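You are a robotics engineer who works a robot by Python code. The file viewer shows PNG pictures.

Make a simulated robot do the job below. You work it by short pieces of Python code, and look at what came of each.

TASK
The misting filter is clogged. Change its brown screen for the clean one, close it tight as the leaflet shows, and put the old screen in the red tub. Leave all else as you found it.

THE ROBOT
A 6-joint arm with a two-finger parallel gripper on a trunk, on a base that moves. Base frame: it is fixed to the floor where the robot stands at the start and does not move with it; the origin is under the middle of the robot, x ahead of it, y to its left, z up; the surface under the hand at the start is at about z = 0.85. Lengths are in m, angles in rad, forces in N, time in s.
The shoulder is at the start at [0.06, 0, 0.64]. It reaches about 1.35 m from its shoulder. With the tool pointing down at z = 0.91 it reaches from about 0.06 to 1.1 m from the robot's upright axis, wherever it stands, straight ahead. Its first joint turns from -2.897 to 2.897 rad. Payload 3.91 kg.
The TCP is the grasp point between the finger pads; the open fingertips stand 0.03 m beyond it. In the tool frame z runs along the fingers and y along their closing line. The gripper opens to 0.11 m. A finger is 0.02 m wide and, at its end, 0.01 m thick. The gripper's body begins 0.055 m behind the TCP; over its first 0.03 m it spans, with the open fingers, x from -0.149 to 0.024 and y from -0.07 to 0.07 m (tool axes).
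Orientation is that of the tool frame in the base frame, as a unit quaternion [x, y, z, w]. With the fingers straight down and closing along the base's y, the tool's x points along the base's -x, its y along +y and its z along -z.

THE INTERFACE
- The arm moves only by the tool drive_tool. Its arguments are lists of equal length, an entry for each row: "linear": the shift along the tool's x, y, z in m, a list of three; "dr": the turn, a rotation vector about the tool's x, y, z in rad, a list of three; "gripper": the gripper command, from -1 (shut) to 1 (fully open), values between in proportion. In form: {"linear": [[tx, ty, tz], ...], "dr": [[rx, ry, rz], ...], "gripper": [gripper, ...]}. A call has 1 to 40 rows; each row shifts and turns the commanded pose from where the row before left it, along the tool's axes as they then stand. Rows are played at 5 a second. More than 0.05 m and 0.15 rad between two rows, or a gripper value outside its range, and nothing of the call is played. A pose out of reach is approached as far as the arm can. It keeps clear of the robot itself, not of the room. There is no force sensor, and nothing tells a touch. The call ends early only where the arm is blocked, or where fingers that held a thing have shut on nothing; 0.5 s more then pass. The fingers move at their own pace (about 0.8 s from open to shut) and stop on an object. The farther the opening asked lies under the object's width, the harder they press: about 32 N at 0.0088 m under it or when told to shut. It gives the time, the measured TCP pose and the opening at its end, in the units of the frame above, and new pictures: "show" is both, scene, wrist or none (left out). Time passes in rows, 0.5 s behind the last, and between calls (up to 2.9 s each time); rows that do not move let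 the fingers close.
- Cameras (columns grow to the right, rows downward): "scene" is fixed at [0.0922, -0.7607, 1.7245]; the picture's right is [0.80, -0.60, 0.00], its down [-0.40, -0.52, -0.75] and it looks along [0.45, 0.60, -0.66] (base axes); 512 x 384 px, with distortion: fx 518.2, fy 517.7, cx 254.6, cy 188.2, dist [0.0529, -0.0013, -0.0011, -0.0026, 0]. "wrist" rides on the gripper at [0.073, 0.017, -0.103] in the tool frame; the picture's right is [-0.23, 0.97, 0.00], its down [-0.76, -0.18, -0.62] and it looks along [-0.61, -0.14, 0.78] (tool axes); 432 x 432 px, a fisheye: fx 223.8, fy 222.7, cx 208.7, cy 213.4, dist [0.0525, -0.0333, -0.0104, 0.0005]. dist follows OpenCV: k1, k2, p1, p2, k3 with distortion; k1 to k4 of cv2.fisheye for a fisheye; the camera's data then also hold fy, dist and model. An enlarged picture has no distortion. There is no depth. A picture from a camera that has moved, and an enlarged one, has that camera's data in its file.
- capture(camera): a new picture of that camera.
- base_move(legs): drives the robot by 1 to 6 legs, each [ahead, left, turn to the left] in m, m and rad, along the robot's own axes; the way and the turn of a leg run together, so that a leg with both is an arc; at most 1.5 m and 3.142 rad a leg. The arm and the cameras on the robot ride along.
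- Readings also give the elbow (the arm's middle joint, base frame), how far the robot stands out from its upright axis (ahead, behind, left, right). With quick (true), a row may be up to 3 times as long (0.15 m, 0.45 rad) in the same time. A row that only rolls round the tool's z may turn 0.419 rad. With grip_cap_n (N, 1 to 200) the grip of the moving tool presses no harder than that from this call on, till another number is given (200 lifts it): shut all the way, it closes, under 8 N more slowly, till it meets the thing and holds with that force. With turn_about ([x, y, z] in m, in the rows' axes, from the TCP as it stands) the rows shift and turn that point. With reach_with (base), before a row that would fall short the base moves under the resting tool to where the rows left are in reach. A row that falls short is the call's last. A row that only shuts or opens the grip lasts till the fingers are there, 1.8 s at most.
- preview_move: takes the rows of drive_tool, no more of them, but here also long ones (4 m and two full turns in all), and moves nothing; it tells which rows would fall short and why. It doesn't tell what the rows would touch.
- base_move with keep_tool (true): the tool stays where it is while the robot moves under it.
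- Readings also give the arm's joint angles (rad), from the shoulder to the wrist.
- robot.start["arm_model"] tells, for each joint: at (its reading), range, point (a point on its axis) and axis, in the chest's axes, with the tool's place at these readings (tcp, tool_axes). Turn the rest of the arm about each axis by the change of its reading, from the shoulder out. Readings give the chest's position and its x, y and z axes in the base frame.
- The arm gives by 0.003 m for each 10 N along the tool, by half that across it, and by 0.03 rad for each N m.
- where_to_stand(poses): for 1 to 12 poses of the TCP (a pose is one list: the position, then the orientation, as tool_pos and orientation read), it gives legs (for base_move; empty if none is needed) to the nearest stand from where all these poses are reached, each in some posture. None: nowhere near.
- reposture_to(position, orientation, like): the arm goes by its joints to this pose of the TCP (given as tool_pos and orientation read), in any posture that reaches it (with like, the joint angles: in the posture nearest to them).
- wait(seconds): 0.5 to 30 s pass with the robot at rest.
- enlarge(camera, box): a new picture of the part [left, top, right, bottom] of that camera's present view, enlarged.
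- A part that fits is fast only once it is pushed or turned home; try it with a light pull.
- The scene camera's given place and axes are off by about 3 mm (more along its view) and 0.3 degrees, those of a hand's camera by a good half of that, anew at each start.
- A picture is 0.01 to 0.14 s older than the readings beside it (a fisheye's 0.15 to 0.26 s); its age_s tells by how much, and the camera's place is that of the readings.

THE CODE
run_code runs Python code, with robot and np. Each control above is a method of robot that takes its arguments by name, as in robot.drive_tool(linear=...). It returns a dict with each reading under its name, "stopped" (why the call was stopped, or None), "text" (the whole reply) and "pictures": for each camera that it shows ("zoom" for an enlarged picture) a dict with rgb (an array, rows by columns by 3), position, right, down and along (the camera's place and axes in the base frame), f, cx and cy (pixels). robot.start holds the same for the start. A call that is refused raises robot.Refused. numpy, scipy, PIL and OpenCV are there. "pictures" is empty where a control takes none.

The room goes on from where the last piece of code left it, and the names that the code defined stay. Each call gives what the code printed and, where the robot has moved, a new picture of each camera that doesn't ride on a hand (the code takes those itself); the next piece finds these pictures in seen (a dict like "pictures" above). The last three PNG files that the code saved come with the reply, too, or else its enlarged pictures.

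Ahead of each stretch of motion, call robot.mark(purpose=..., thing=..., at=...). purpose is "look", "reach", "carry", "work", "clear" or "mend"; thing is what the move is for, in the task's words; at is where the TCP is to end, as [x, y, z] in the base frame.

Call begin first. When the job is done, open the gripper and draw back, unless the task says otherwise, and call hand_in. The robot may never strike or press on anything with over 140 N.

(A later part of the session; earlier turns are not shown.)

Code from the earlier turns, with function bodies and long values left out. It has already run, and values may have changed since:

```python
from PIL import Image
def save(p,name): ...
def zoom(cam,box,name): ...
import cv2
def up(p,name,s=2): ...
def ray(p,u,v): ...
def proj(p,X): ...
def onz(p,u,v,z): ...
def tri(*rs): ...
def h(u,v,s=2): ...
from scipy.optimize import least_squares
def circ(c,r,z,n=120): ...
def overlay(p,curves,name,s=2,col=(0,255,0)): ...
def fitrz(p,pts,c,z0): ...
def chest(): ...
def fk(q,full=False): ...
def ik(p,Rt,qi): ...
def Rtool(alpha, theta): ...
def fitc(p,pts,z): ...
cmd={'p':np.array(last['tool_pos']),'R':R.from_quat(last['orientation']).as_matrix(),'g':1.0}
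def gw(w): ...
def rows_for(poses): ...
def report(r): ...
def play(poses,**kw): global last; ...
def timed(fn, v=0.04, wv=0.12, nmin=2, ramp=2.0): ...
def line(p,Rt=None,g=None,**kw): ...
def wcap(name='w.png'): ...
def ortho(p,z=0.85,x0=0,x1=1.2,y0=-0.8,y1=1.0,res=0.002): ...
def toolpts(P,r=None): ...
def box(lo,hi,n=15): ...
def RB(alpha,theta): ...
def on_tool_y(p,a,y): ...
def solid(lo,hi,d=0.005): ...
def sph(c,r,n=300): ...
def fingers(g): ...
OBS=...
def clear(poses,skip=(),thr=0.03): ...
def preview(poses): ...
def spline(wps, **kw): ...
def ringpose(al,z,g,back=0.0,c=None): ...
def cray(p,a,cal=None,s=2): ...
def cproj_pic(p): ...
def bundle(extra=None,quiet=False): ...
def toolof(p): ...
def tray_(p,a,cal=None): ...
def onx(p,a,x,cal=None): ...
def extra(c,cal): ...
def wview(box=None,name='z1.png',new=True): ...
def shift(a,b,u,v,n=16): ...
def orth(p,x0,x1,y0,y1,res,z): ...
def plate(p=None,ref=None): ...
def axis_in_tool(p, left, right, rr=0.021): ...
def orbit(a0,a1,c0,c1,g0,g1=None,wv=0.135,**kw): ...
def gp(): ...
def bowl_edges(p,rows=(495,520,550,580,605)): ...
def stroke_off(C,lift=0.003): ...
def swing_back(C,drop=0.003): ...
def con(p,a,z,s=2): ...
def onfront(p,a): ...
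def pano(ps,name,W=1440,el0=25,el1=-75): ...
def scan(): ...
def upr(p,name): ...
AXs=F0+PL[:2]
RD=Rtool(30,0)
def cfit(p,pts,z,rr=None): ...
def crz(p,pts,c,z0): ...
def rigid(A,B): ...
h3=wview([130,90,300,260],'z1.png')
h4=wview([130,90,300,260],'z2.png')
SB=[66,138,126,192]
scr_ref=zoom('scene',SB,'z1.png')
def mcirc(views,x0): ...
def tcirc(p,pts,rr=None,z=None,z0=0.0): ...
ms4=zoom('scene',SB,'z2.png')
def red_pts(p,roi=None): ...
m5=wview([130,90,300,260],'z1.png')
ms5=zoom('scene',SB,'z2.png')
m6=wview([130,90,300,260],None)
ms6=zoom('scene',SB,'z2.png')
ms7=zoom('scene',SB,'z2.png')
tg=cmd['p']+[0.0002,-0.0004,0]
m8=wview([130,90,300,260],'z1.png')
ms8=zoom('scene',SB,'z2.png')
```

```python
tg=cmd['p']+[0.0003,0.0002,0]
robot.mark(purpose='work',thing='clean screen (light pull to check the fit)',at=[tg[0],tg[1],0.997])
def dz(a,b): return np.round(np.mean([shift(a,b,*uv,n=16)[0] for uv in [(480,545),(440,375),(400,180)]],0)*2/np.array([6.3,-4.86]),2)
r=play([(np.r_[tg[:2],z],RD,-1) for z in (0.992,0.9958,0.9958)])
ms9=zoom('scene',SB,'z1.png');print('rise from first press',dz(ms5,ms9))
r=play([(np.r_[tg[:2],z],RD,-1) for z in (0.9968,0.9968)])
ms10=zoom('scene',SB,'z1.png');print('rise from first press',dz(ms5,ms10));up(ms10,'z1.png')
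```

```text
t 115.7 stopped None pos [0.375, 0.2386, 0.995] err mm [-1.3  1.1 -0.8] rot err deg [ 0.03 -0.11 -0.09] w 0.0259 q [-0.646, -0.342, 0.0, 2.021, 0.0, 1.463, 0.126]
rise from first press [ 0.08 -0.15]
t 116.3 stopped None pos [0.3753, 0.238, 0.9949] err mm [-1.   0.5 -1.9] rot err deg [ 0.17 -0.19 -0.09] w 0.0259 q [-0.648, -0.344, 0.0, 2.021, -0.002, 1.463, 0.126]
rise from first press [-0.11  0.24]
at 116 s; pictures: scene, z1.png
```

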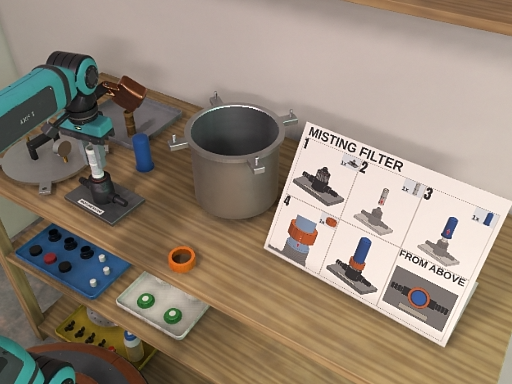

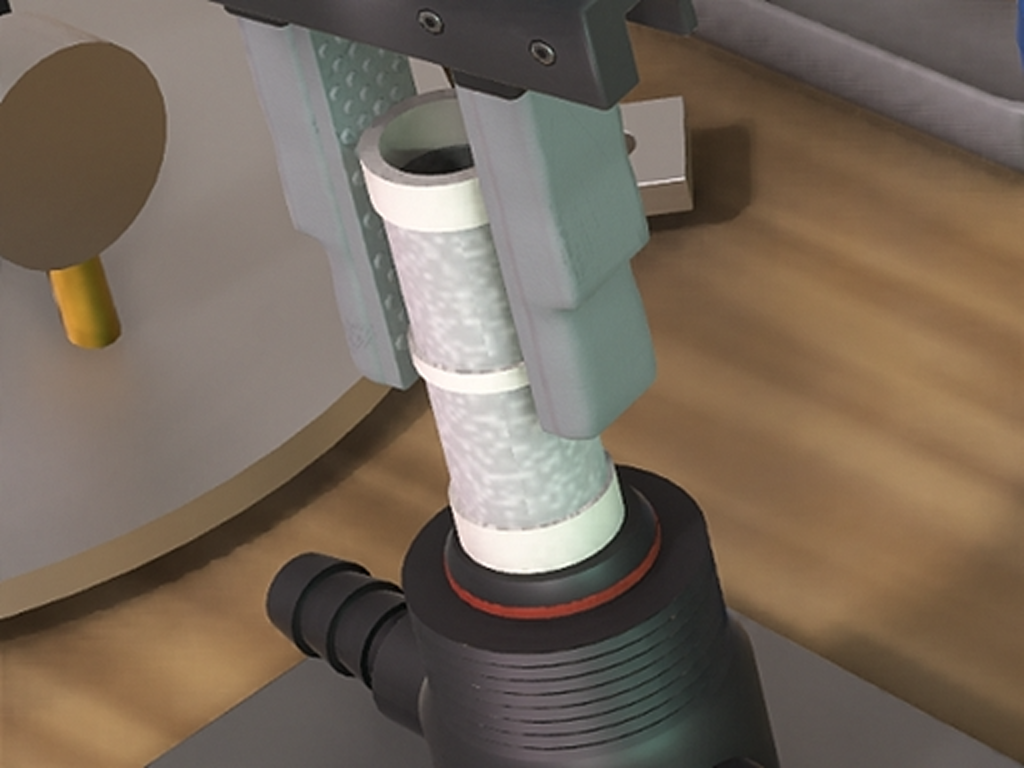

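```python
r=play([(np.r_[tg[:2],z],RD,-1) for z in (0.9979,0.9979)])
ms11=zoom('scene',SB,'z1.png');print('rise from first press',dz(ms5,ms11));up(ms11,'z1.png')
```

```text
t 116.8 stopped None pos [0.3766, 0.2385, 0.9968] err mm [ 0.3  1.  -1.1] rot err deg [ 0.03 -0.11 -0.09] w 0.0259 q [-0.648, -0.342, 0.0, 2.018, -0.002, 1.464, 0.127]
rise from first press [-0.28  1.26]
at 117 s; pictures: scene, z1.png
```

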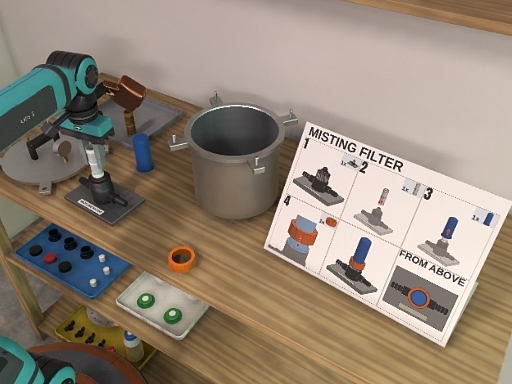

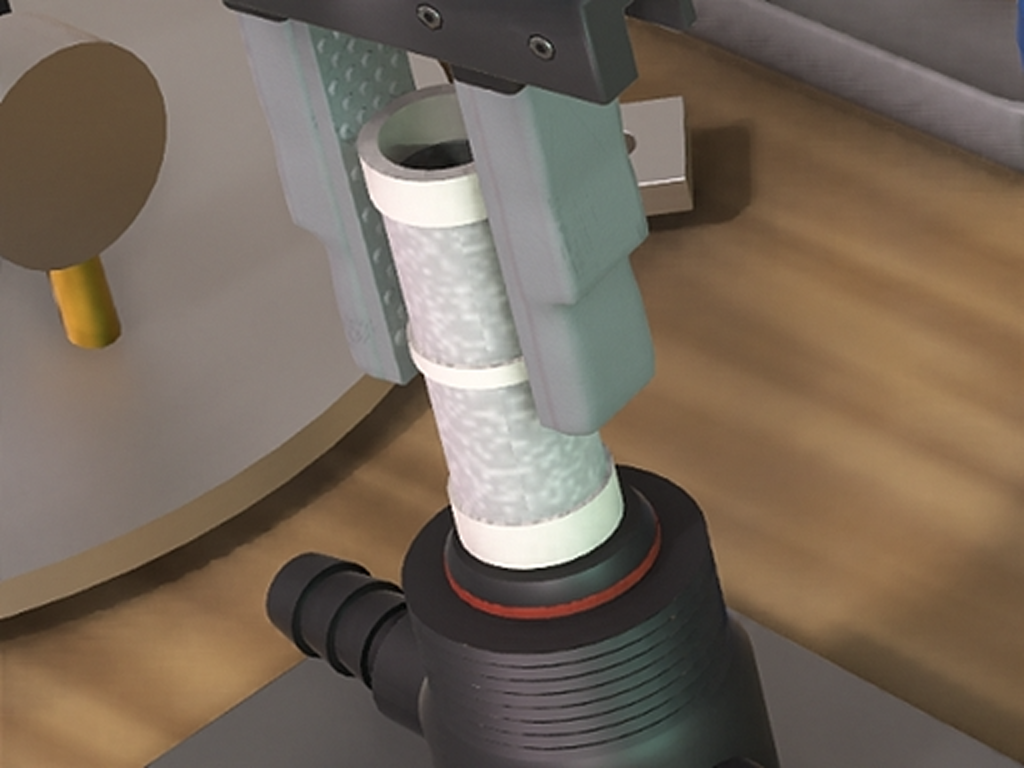

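```python
tg=cmd['p'].copy()
robot.mark(purpose='work',thing='clean screen (lift clear and press home firmly)',at=[tg[0],tg[1],0.982])
r=play([(np.r_[tg[:2],z],RD,-1) for z in (1.003,1.011,1.018,1.021)])
ms12=zoom('scene',SB,'z3.png');m12=wview([130,90,300,260],None)
print('vs ms4',[shift(ms4,ms12,*uv,n=16) for uv in [(450,440),(410,270),(360,85)]],shift(m5,m12,400,600))
r=play([(np.r_[tg[:2],z],RD,-1) for z in (1.017,1.010,1.004,0.999,0.995,0.991,0.987,0.984,0.982,0.982,0.982)])
m13=wview([130,90,300,260],'z1.png')
ms13=zoom('scene',SB,'z2.png');up(ms13,'z2.png');plate()
print(dz(ms5,ms13),[shift(m5,m13,*uv,n=16) for uv in [(400,600),(90,290),(700,280)]])
```

```text
t 118.1 stopped None pos [0.3757, 0.2384, 1.0197] err mm [-0.6  0.9 -1.3] rot err deg [ 0.14 -0.08 -0.09] w 0.0259 q [-0.648, -0.342, 0.0, 1.976, 0.0, 1.506, 0.126]
view 43 true-cmd mm [-0.8  0.5 -0.5] [ 0.06  0.02 -0.12]
vs ms4 [(array([ 2.51, -7.24]), 0.986), (array([ 2.33, -7.37]), 0.977), (array([ 2.54, -7.2 ]), 0.997)] (array([-0.06,  0.07]), 1.0)
t 120.3 stopped None pos [0.3755, 0.2375, 0.995] err mm [-0.8 -0.  13. ] rot err deg [ 0.17 -0.19 -0.2 ] w 0.0259 q [-0.646, -0.344, 0.0, 2.023, 0.0, 1.456, 0.126]
view 44 true-cmd mm [-1.8  0.8 13.8] [ 0.14 -0.23  0.01]
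plate shift mm [-6.3  -4.24] turn deg 2.95 rms 0.183 axis [0.3744 0.2361]
[-0.08 -0.28] [(array([-0.09,  0.08]), 1.0), (array([-0.47, -0.13]), 0.995), (array([-0.43, -0.47]), 0.991)]
at 120 s; pictures: scene, z3.png, z1.png, z2.png
```

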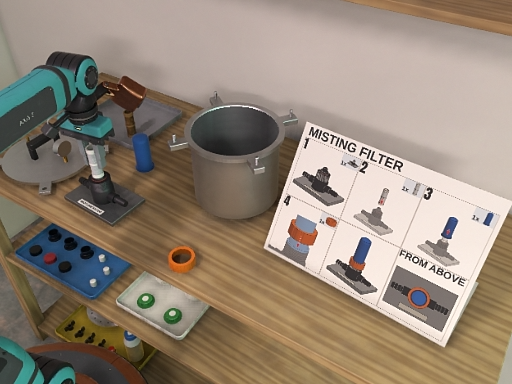

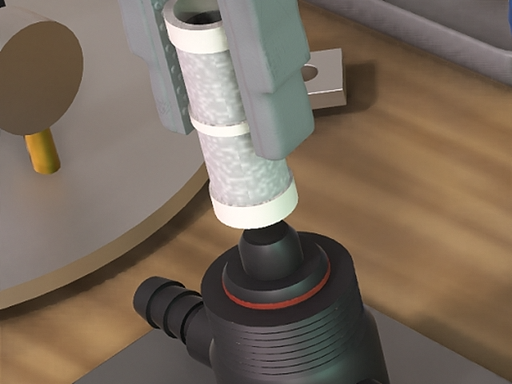

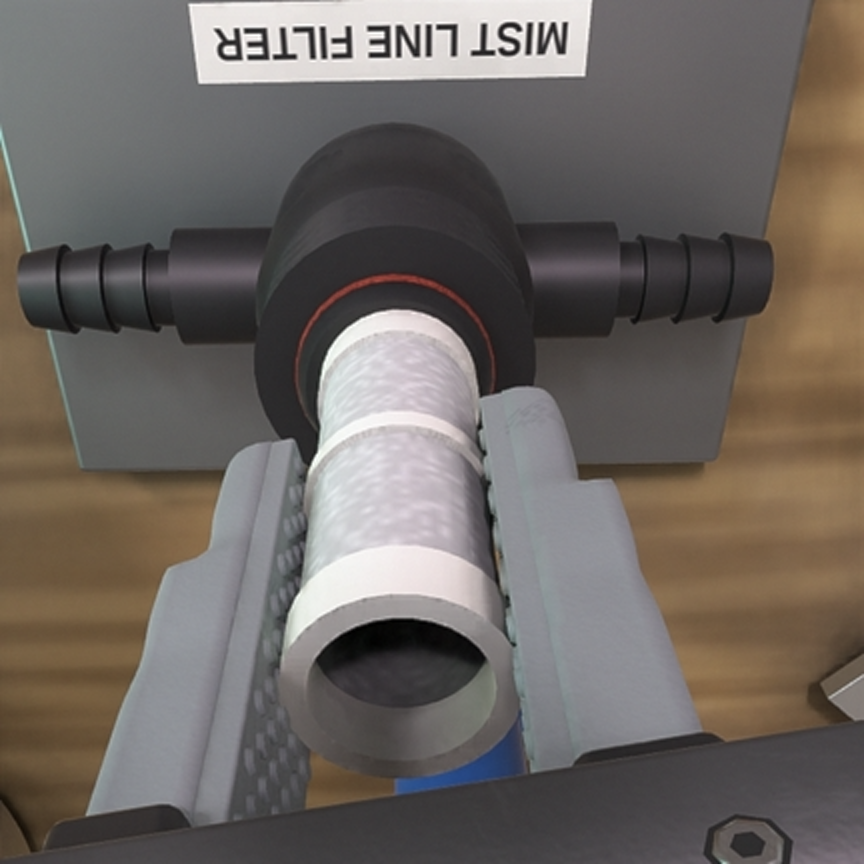

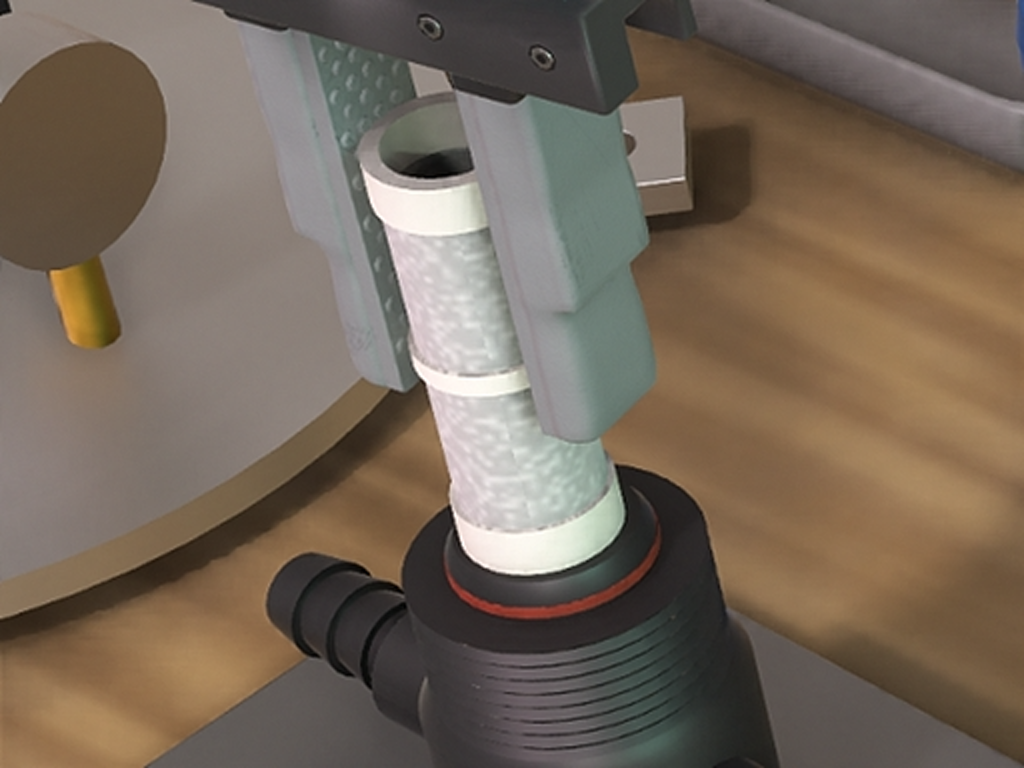

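```python
def shift2(a,b,u,v,g,n=14):
    u//=2;v//=2
    A=cv2.cvtColor(a['rgb'],cv2.COLOR_RGB2GRAY).astype(np.float32);B=cv2.cvtColor(b['rgb'],cv2.COLOR_RGB2GRAY).astype(np.float32)
    M=np.array([[1,0,u-n+g[0]/2],[0,1,v-n+g[1]/2]],np.float32)
    cc,M=cv2.findTransformECC(A[v-n:v+n,u-n:u+n],B,M,cv2.MOTION_TRANSLATION,(3,100,1e-5),None,3)
    return 2*(M[:,2]-[u-n,v-n]),cc
cp_=cproj_pic(ms5);o,d=cray(ms5,(480,380));
X0=least_squares(lambda t:np.linalg.norm((o+d*t[0])[:2]-AXs)-0.0135,[1.2]).x[0]*d+o;print(X0)
for n,p,cz in (('ms6',ms6,0.9975),('ms7',ms7,0.9995),('ms9',ms9,0.9958),('ms10',ms10,0.9968),('ms11',ms11,0.9979),('ms12',ms12,1.021),('ms13',ms13,0.9953),('ms8',ms8,0.9953)):
    g=2*(proj(cp_,X0+[0,0,cz-0.9961])-proj(cp_,X0))[0];s,cc=shift2(ms5,p,480,380,g)
    x=least_squares(lambda x:2*(proj(cp_,X0+[x[0]*0.96e-3,-x[0]*0.27e-3,x[1]*1e-3])-proj(cp_,X0))[0]-s,[0.,0.]).x
    print(n,round(cc,3),'side,rise',x.round(2),'cmd-rise',round(cz*1000-x[1],2))
a=cv2.resize(scr_ref['rgb'][30:330,160:350],None,fx=3,fy=3,interpolation=cv2.INTER_CUBIC);b=cv2.resize(ms13['rgb'][30:330,160:350],None,fx=3,fy=3,interpolation=cv2.INTER_CUBIC)
m=((np.arange(a.shape[0])//20)%2==0)[:,None,None]
Image.fromarray(np.hstack([np.where(m,a,b),np.where(((np.arange(a.shape[1])//30)%2==0)[None,:,None],a,b)])).save('z1.png')
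```

```text
[0.3664 0.2253 0.9775]
ms6 0.976 side,rise [-0.1   1.42] cmd-rise 996.08
ms7 0.991 side,rise [-0.19  3.37] cmd-rise 996.13
ms9 0.988 side,rise [-0.02 -0.12] cmd-rise 995.92
ms10 0.954 side,rise [0.02 0.19] cmd-rise 996.61
ms11 0.993 side,rise [-0.12  1.3 ] cmd-rise 996.6
ms12 0.974 side,rise [-0.09 24.89] cmd-rise 996.11
ms13 0.952 side,rise [-0.06 -0.33] cmd-rise 995.63
ms8 0.979 side,rise [-0.36 -0.5 ] cmd-rise 995.8
at 120 s; pictures: z1.png
```

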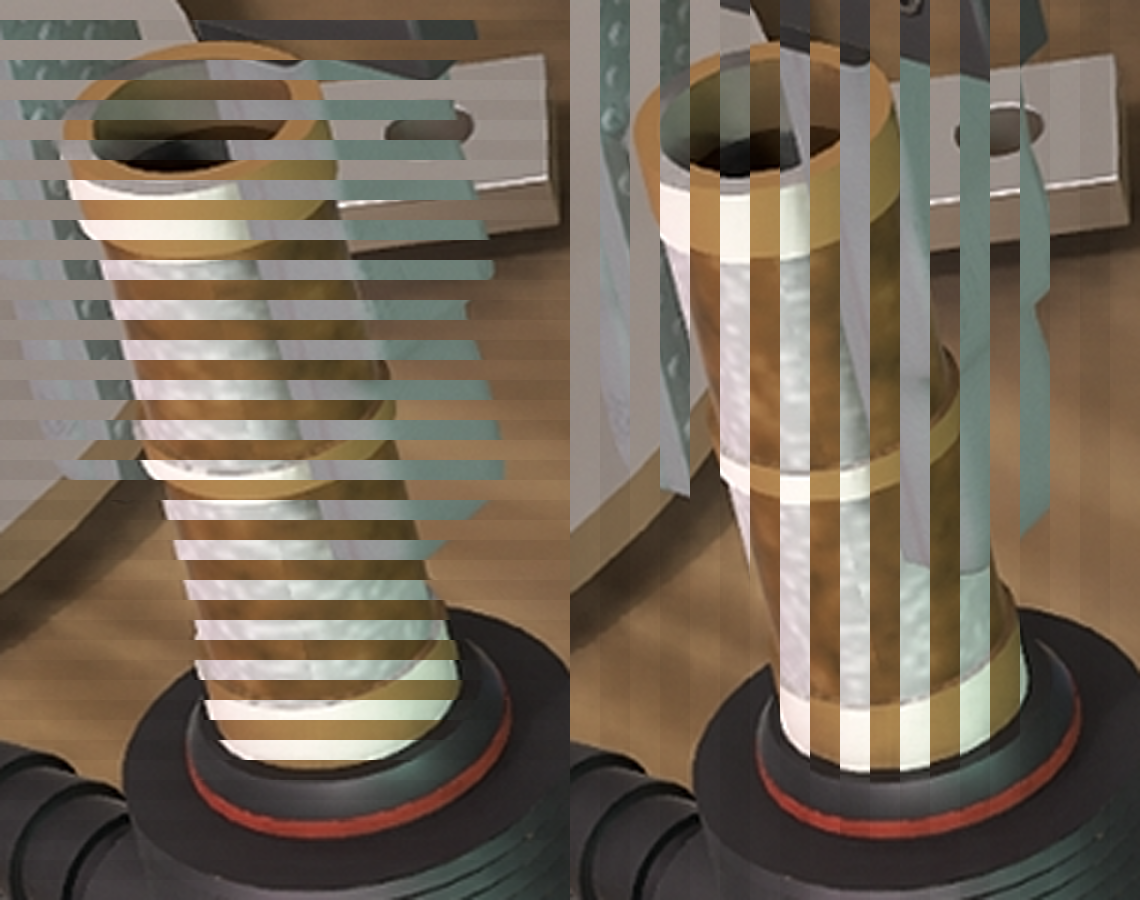

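```python
robot.mark(purpose='clear',thing='clean screen',at=[tg[0],tg[1],1.07])
r=play([(np.r_[tg[:2],z],RD,-1) for z in (0.989,0.995,0.995)]+[(np.r_[tg[:2],0.995],RD,gw(0.05))])
cmd['p']=cmd['p']+[-0.0008,0.0005,0]
OBS['bowl']=(AXs[0],AXs[1],0.0136,1.017);BP=np.array([0.5178,0.3010])
robot.mark(purpose='reach',thing='blue bowl of the misting filter',at=[BP[0],BP[1],0.922])
P=spline([(cmd['p']+[0,0,0.085],RD,gw(0.055)),([BP[0],BP[1],1.05],RD,gw(0.062)),([BP[0],BP[1],0.965],RD,gw(0.062))],v=0.035,rad=0.03);clear(P)
r=play(P)
n1=wview([130,90,300,260],'z1.png')
scr_new=zoom('scene',SB,'z2.png');up(scr_new,'z2.png');plate()
def stripes(a,b,sl,name,f=3):
    a=cv2.resize(a['rgb'][sl],None,fx=f,fy=f,interpolation=cv2.INTER_CUBIC);b=cv2.resize(b['rgb'][sl],None,fx=f,fy=f,interpolation=cv2.INTER_CUBIC)
    Image.fromarray(np.hstack([np.where(((np.arange(a.shape[0])//20)%2==0)[:,None,None],a,b),np.where(((np.arange(a.shape[1])//30)%2==0)[None,:,None],a,b)])).save(name)
stripes(scr_ref,scr_new,np.s_[30:330,160:350],'z3.png')
```

```text
t 121.4 stopped None pos [0.3753, 0.237, 0.9931] err mm [-1.  -0.5 -1.9] rot err deg [-0.03  0.11 -0.09] w 0.0499 q [-0.648, -0.344, 0.0, 2.025, 0.0, 1.459, 0.126]
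clearance {('fingers', 'bowl'): (0.0106, 0), ('fingers', 'bowl2'): (0.0094, 9)}
t 124.2 stopped None pos [0.5185, 0.3008, 0.9641] err mm [ 0.7 -0.2 -0.9] rot err deg [-0.12  0.44 -0.2 ] w 0.0626 q [-0.581, -0.075, 0.0, 1.847, 0.002, 1.372, 0.059]
view 45 true-cmd mm [-0.1  0.6 -0.7] [-0.13  0.26 -0.02]
plate shift mm [-6.3  -4.23] turn deg 2.95 rms 0.185 axis [0.3744 0.2361]
at 124 s; pictures: scene, z1.png, z2.png, z3.png
```

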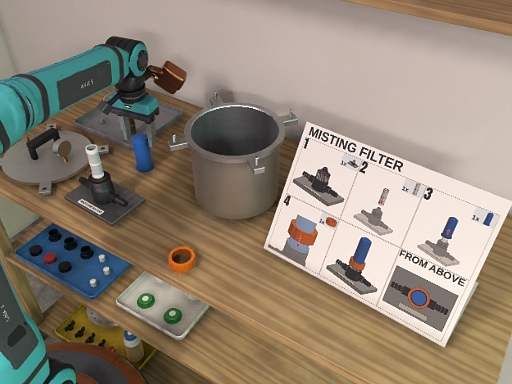

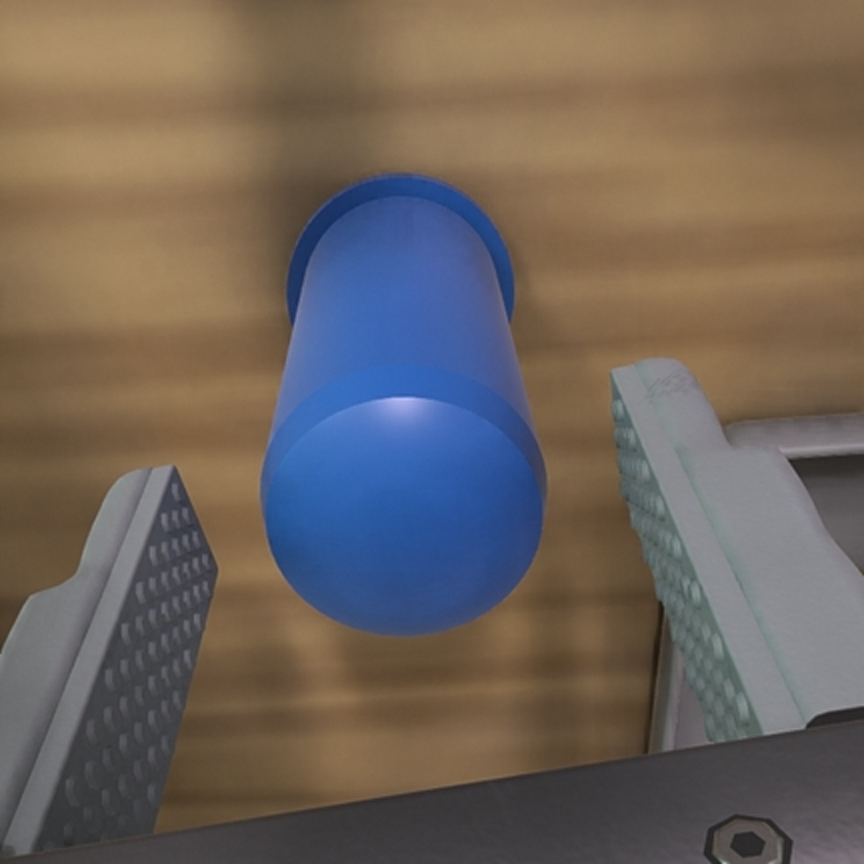

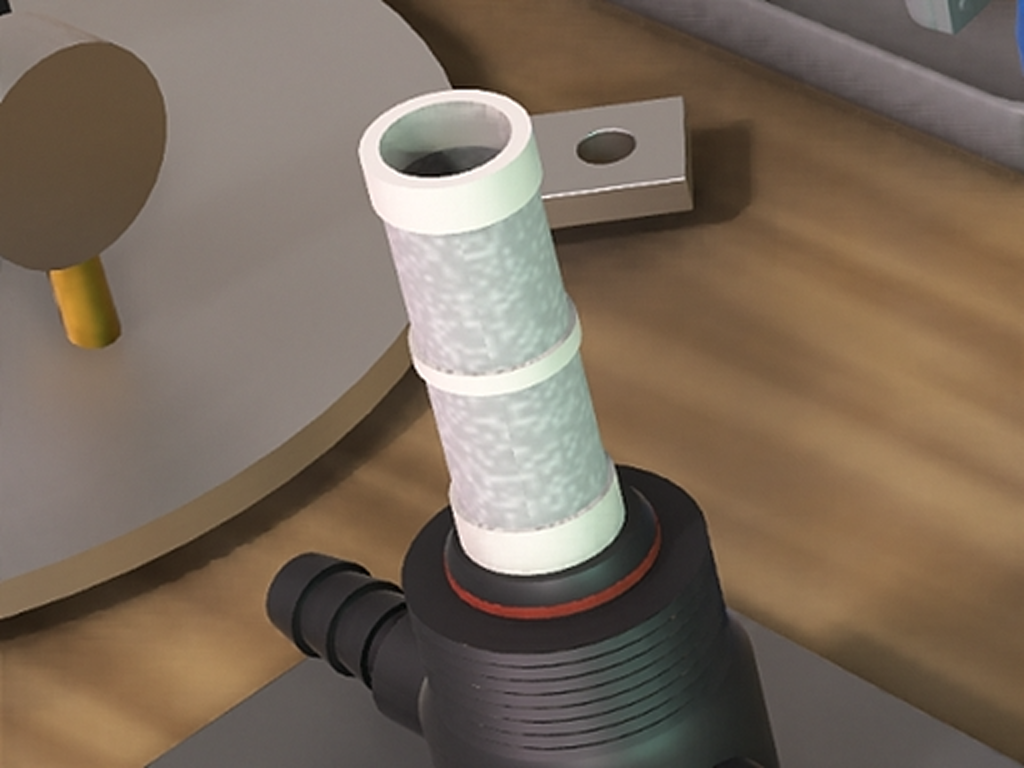

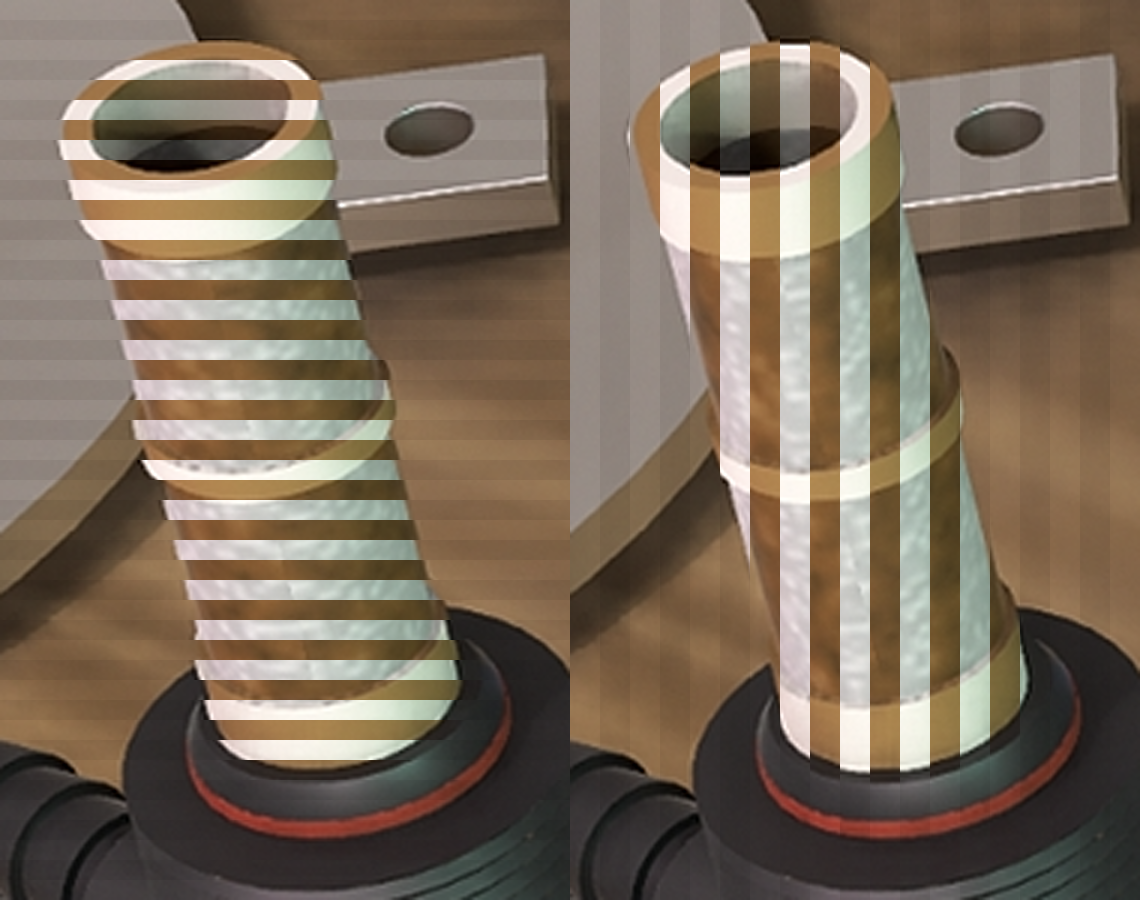

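```python
sh=[(262,480),(290,420),(340,378),(404,365),(468,378),(518,420),(546,480)]
e=tcirc(n1,sh,z=0.9642-0.9415);print(e,tcirc(n1,sh,rr=0.0205))
print(tcirc(h3,[(222,650),(260,586),(322,546),(404,531),(486,546),(550,590),(584,650)],z=-0.0195))
cmd['p']=np.array([0.5180,0.3012,0.9643]);off=RD@np.r_[e[0][:2]/1000,0]
tg=np.r_[(cmd['p']+off)[:2],0.922];print(tg)
r=play(line(tg,RD,gw(0.052),v=0.025)+[(tg,RD,gw(0.049)),(tg,RD,-1)])
n2=wview([130,90,300,260],None);print([shift(h3,n2,*uv,n=16) for uv in [(400,584),(400,240)]])
robot.mark(purpose='carry',thing='blue bowl of the misting filter',at=[AXs[0],AXs[1],1.0])
T0=np.array([0.3750,0.2366])
P=spline([(tg+[0,0,0.165],RD,-1),([T0[0],T0[1],1.125],RD,-1),([T0[0],T0[1],1.098],RD,-1)],v=0.035,rad=0.035)
print(np.array([p[0] for p in P]).round(3))
r=play(P)
n3=wview([130,40,300,210],'z1.png')
ns3=zoom('scene',[52,90,140,200],'z2.png');up(ns3,'z2.png')
```

```text
(array([-0.38,  0.4 , 20.45]), 0.34) (array([-0.53,  0.37, 22.92]), 0.35)
(array([ 0.93,  0.39, 20.05]), 0.16)
[0.5181 0.3017 0.922 ]
t 127.0 stopped None pos [0.5183, 0.3013, 0.9229] err mm [ 0.2 -0.4  0.9] rot err deg [-0.33 -0.09 -0.09] w 0.0409 q [-0.585, -0.066, 0.0, 1.915, -0.005, 1.293, 0.065]
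view 46 true-cmd mm [-0.5  0.3 -0.2] [-0.25  0.07 -0.08]
[None, None]
[[0.518 0.302 0.93 ]
 [0.518 0.302 0.956]
 [0.518 0.302 0.989]
 [0.518 0.302 1.023]
 [0.518 0.302 1.057]
 [0.505 0.296 1.086]
 [0.476 0.283 1.098]
 [0.446 0.269 1.106]
 [0.417 0.256 1.114]
 [0.387 0.242 1.122]
 [0.375 0.237 1.106]
 [0.375 0.237 1.098]]
t 130.3 stopped None pos [0.3748, 0.2349, 1.0984] err mm [-0.2 -1.7  0.4] rot err deg [-0.22 -0.06 -0.09] w 0.0409 q [-0.646, -0.333, 0.0, 1.827, -0.003, 1.649, 0.124]
view 47 true-cmd mm [ 0.  -0.4  0.1] [-0.23 -0.06 -0.06]
at 130 s; pictures: scene, z1.png, z2.png
```

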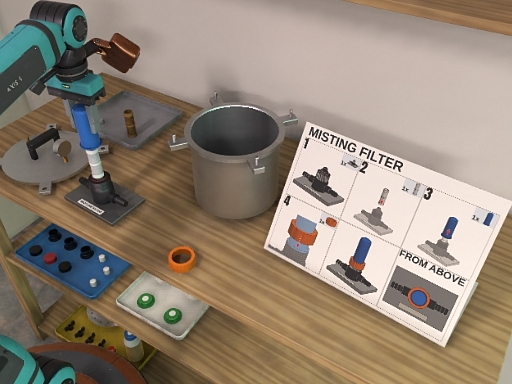

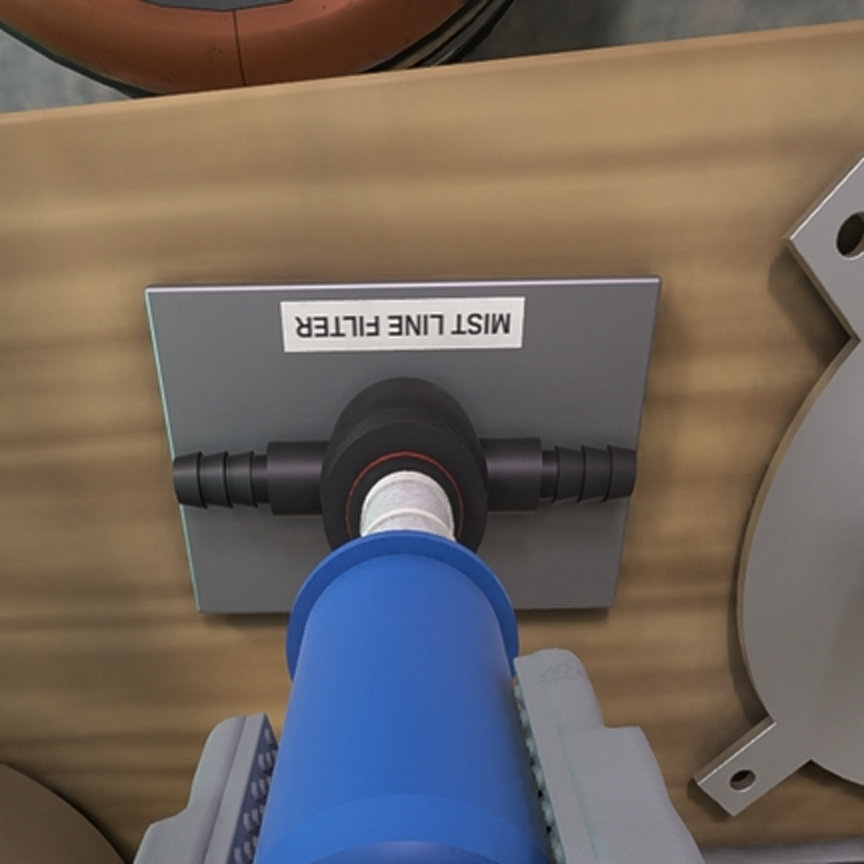

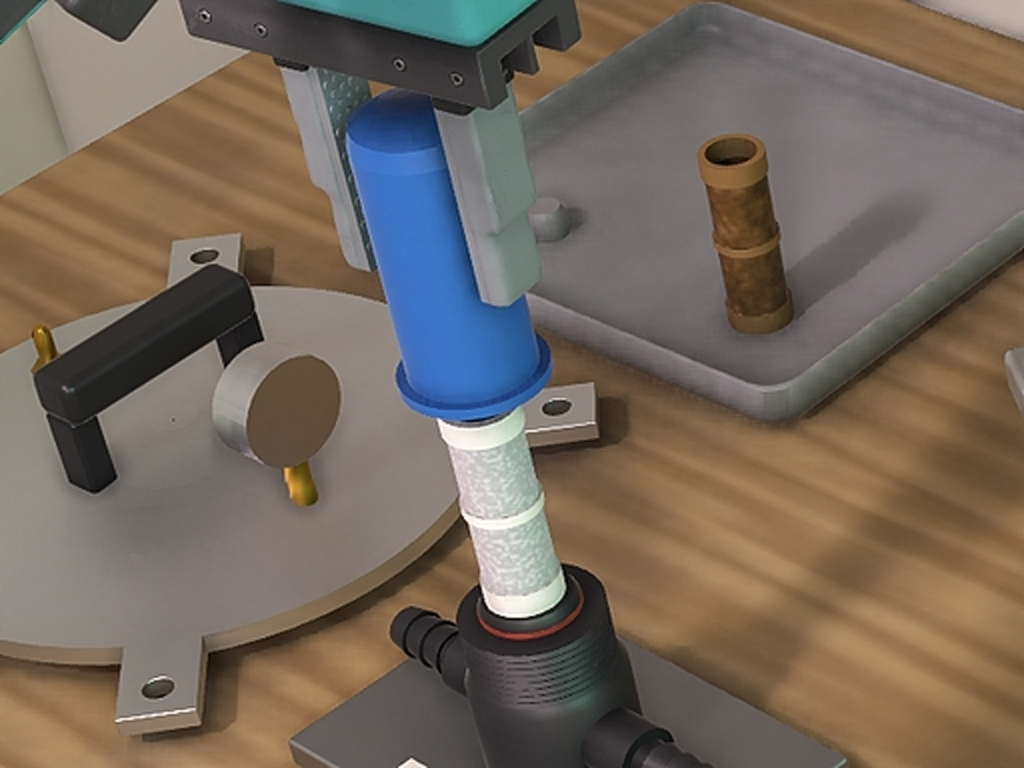

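```python
print(cfit(ns3,[(400,395),(425,413),(465,420),(510,411),(543,391),(552,372)],1.0275,0.0245))
r=play(line([T0[0],T0[1],1.016],v=0.025))
n4=wview([130,90,300,260],'z1.png')
ns4=zoom('scene',[58,132,150,226],'z2.png');up(ns4,'z2.png')
print('plate',[shift(h4,n4,*uv,n=16) for uv in [(110,270),(690,265),(260,50),(540,45)]]);print('bowl',[shift(h4,n4,*uv,n=16) for uv in [(400,584),(310,270),(490,268),(240,760),(570,750)]])
```

```text
(array([0.3755, 0.2355]), 0.00065)
t 131.9 stopped None pos [0.3732, 0.2363, 1.0149] err mm [-1.8 -0.3 -1.1] rot err deg [ 0.17 -0.19  0.02] w 0.0409 q [-0.646, -0.347, 0.0, 1.984, -0.002, 1.499, 0.124]
view 48 true-cmd mm [-0.7  0.1 -0.3] [ 0.1  -0.18 -0.12]
plate [None, (array([-19.05, -33.92]), 0.601), None, None]
bowl [None, (array([0.02, 2.69]), 0.952), (array([1.01, 2.4 ]), 0.988), (array([-0.29,  0.43]), 0.79), (array([1.88, 0.33]), 0.965)]
at 132 s; pictures: scene, z1.png, z2.png
```

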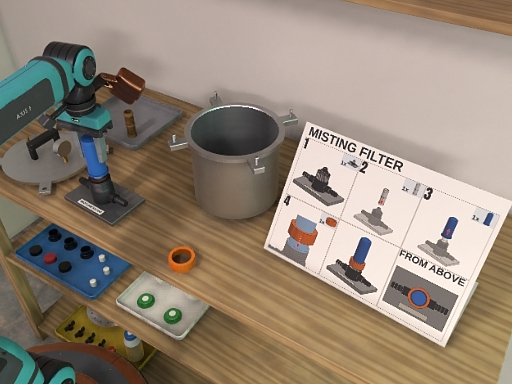

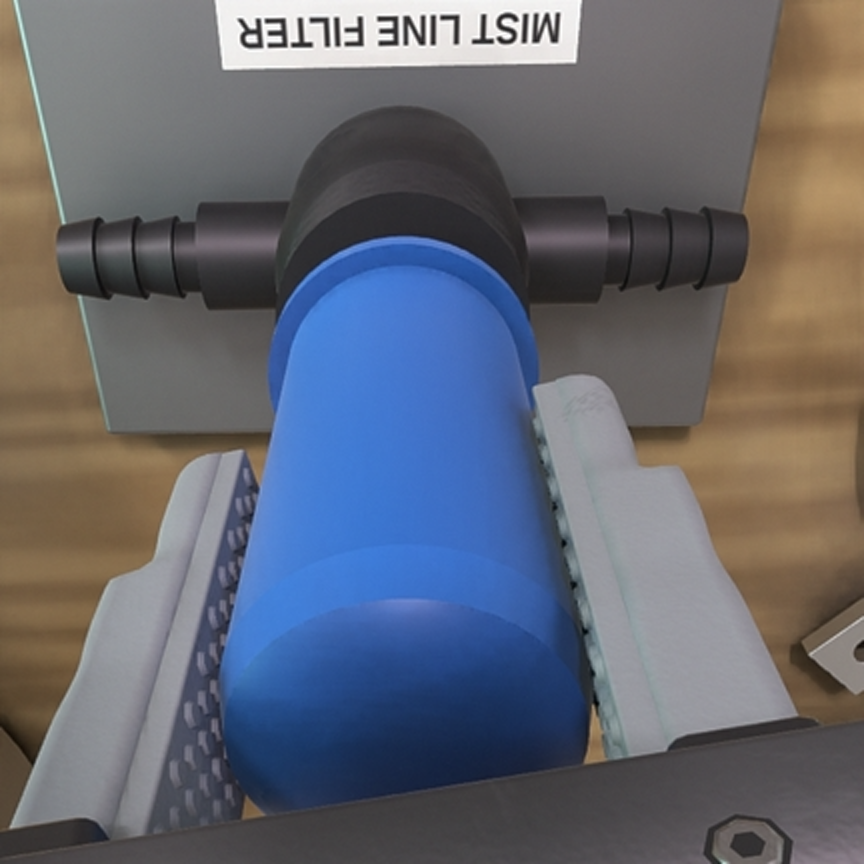

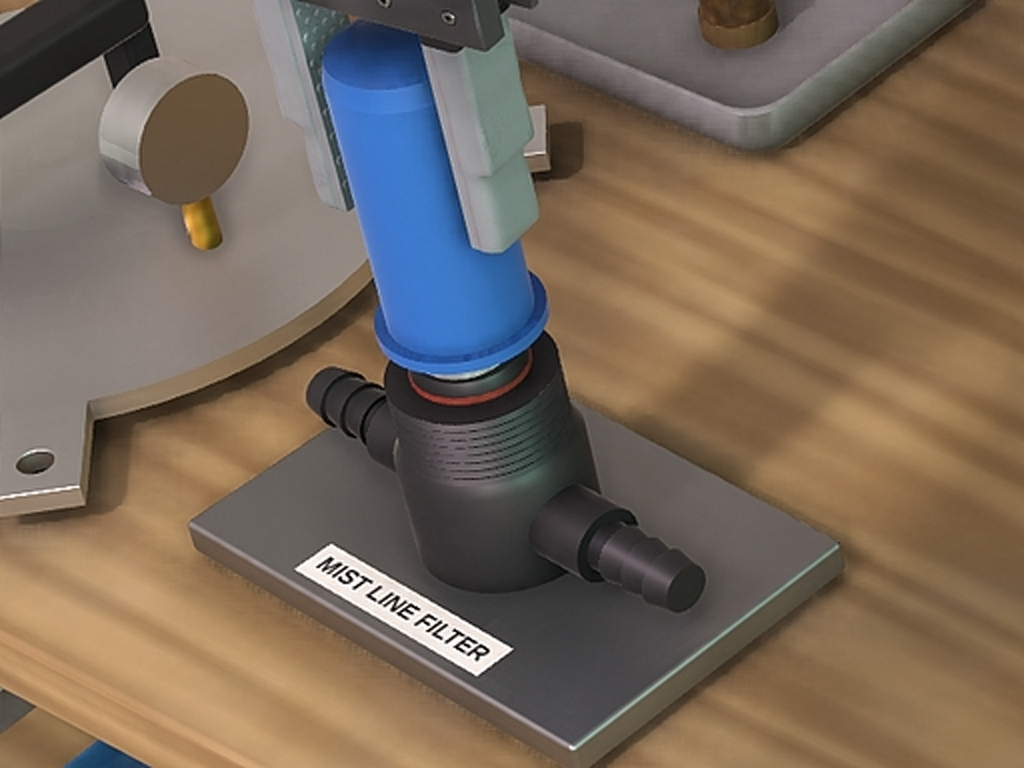

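```python
n4z=wview([165,95,255,185],'z1.png',False)
ns4z=zoom('scene',[74,156,130,198],'z2.png');up(ns4z,'z2.png')
```

```text
at 132 s; pictures: z1.png, z2.png
```

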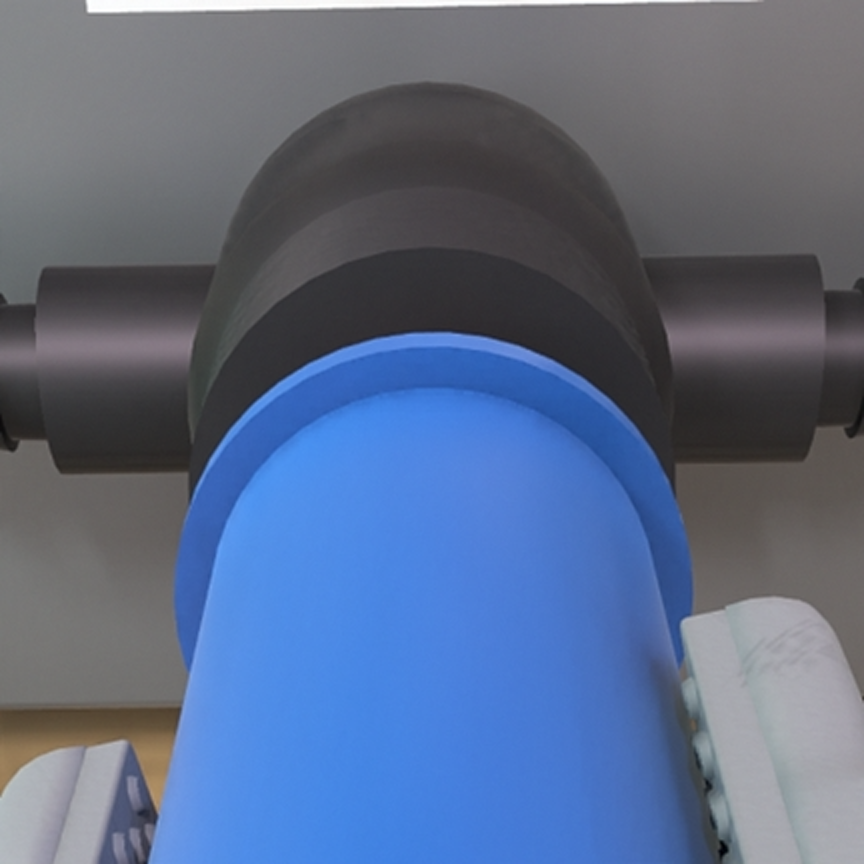

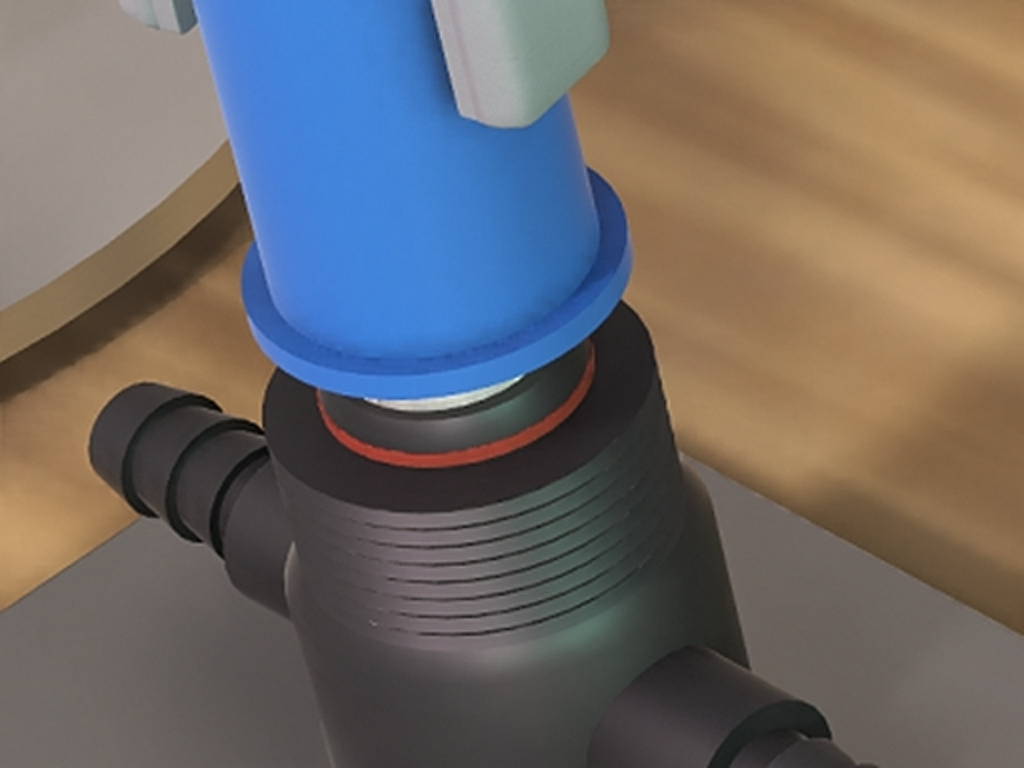

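```python
tw=cfit(n4z,[(205,400),(240,338),(300,280),(365,254),(430,246),(495,255),(560,284),(620,340),(658,405)],0.9291,0.025)
ts=cfit(ns4z,[(264,420),(282,465),(335,501),(415,513),(500,499),(580,463),(640,412),(654,365),(632,311)],0.9291,0.025)
print(tw,ts)
fw=[(215,452),(255,402),(310,362),(372,339),(435,332),(498,340),(560,364),(615,404),(655,455)]
fs=[(250,330),(272,361),(325,389),(400,399),(485,386),(565,353),(618,305),(633,262)]
for z in (0.943,0.944,0.945,0.946): print(z,(cfit(n4z,fw,z,0.0246)[0]-tw[0])*1000,(cfit(ns4z,fs,z,0.0246)[0]-ts[0])*1000)
```

```text
(array([0.3737, 0.2369]), 0.00037) (array([0.374 , 0.2359]), 0.00048)
0.943 [2.9303 1.2489] [2.6452 4.9708]
0.944 [2.6753 1.164 ] [2.2984 3.7327]
0.945 [2.42   1.0791] [1.9516 2.4947]
0.946 [2.1646 0.9942] [1.6049 1.2568]
at 132 s; pictures: none, as the robot has not moved
```

```python
tg=cmd['p']+[-0.0020,-0.0011,0]
robot.mark(purpose='work',thing='blue bowl of the misting filter (press home)',at=[tg[0],tg[1],0.990])
r=play([(np.r_[tg[:2],z],RD,-1) for z in (1.014,1.010,1.006,1.002,0.9995)])
BB=[74,160,130,202]
ns5=zoom('scene',BB,'z1.png');up(ns5,'z1.png');n5=wview([130,90,300,260],None)
r=play([(np.r_[tg[:2],z],RD,-1) for z in (0.996,0.992,0.990,0.990)])
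ns6=zoom('scene',BB,'z2.png');up(ns6,'z2.png');n6=wview([130,90,300,260],'z3.png');plate()
```

```text
t 133.2 stopped None pos [0.3735, 0.2352, 1.0001] err mm [ 0.5 -0.3  0.6] rot err deg [ 0.17 -0.19  0.02] w 0.0409 q [-0.646, -0.351, 0.0, 2.018, -0.002, 1.47, 0.124]
view 49 true-cmd mm [-0.6 -0.4  1.2] [ 0.07 -0.15  0.02]
t 134.1 stopped None pos [0.3735, 0.2353, 1.0001] err mm [ 0.5 -0.2 10.1] rot err deg [ 0.06 -0.22 -0.09] w 0.0409 q [-0.646, -0.349, 0.0, 2.018, -0.003, 1.47, 0.126]
view 50 true-cmd mm [-0.6 -0.3 10.5] [ 0.02 -0.19 -0.  ]
plate shift mm [-6.31 -4.23] turn deg 2.95 rms 0.183 axis [0.3744 0.2361]
at 134 s; pictures: scene, z1.png, z2.png, z3.png
```

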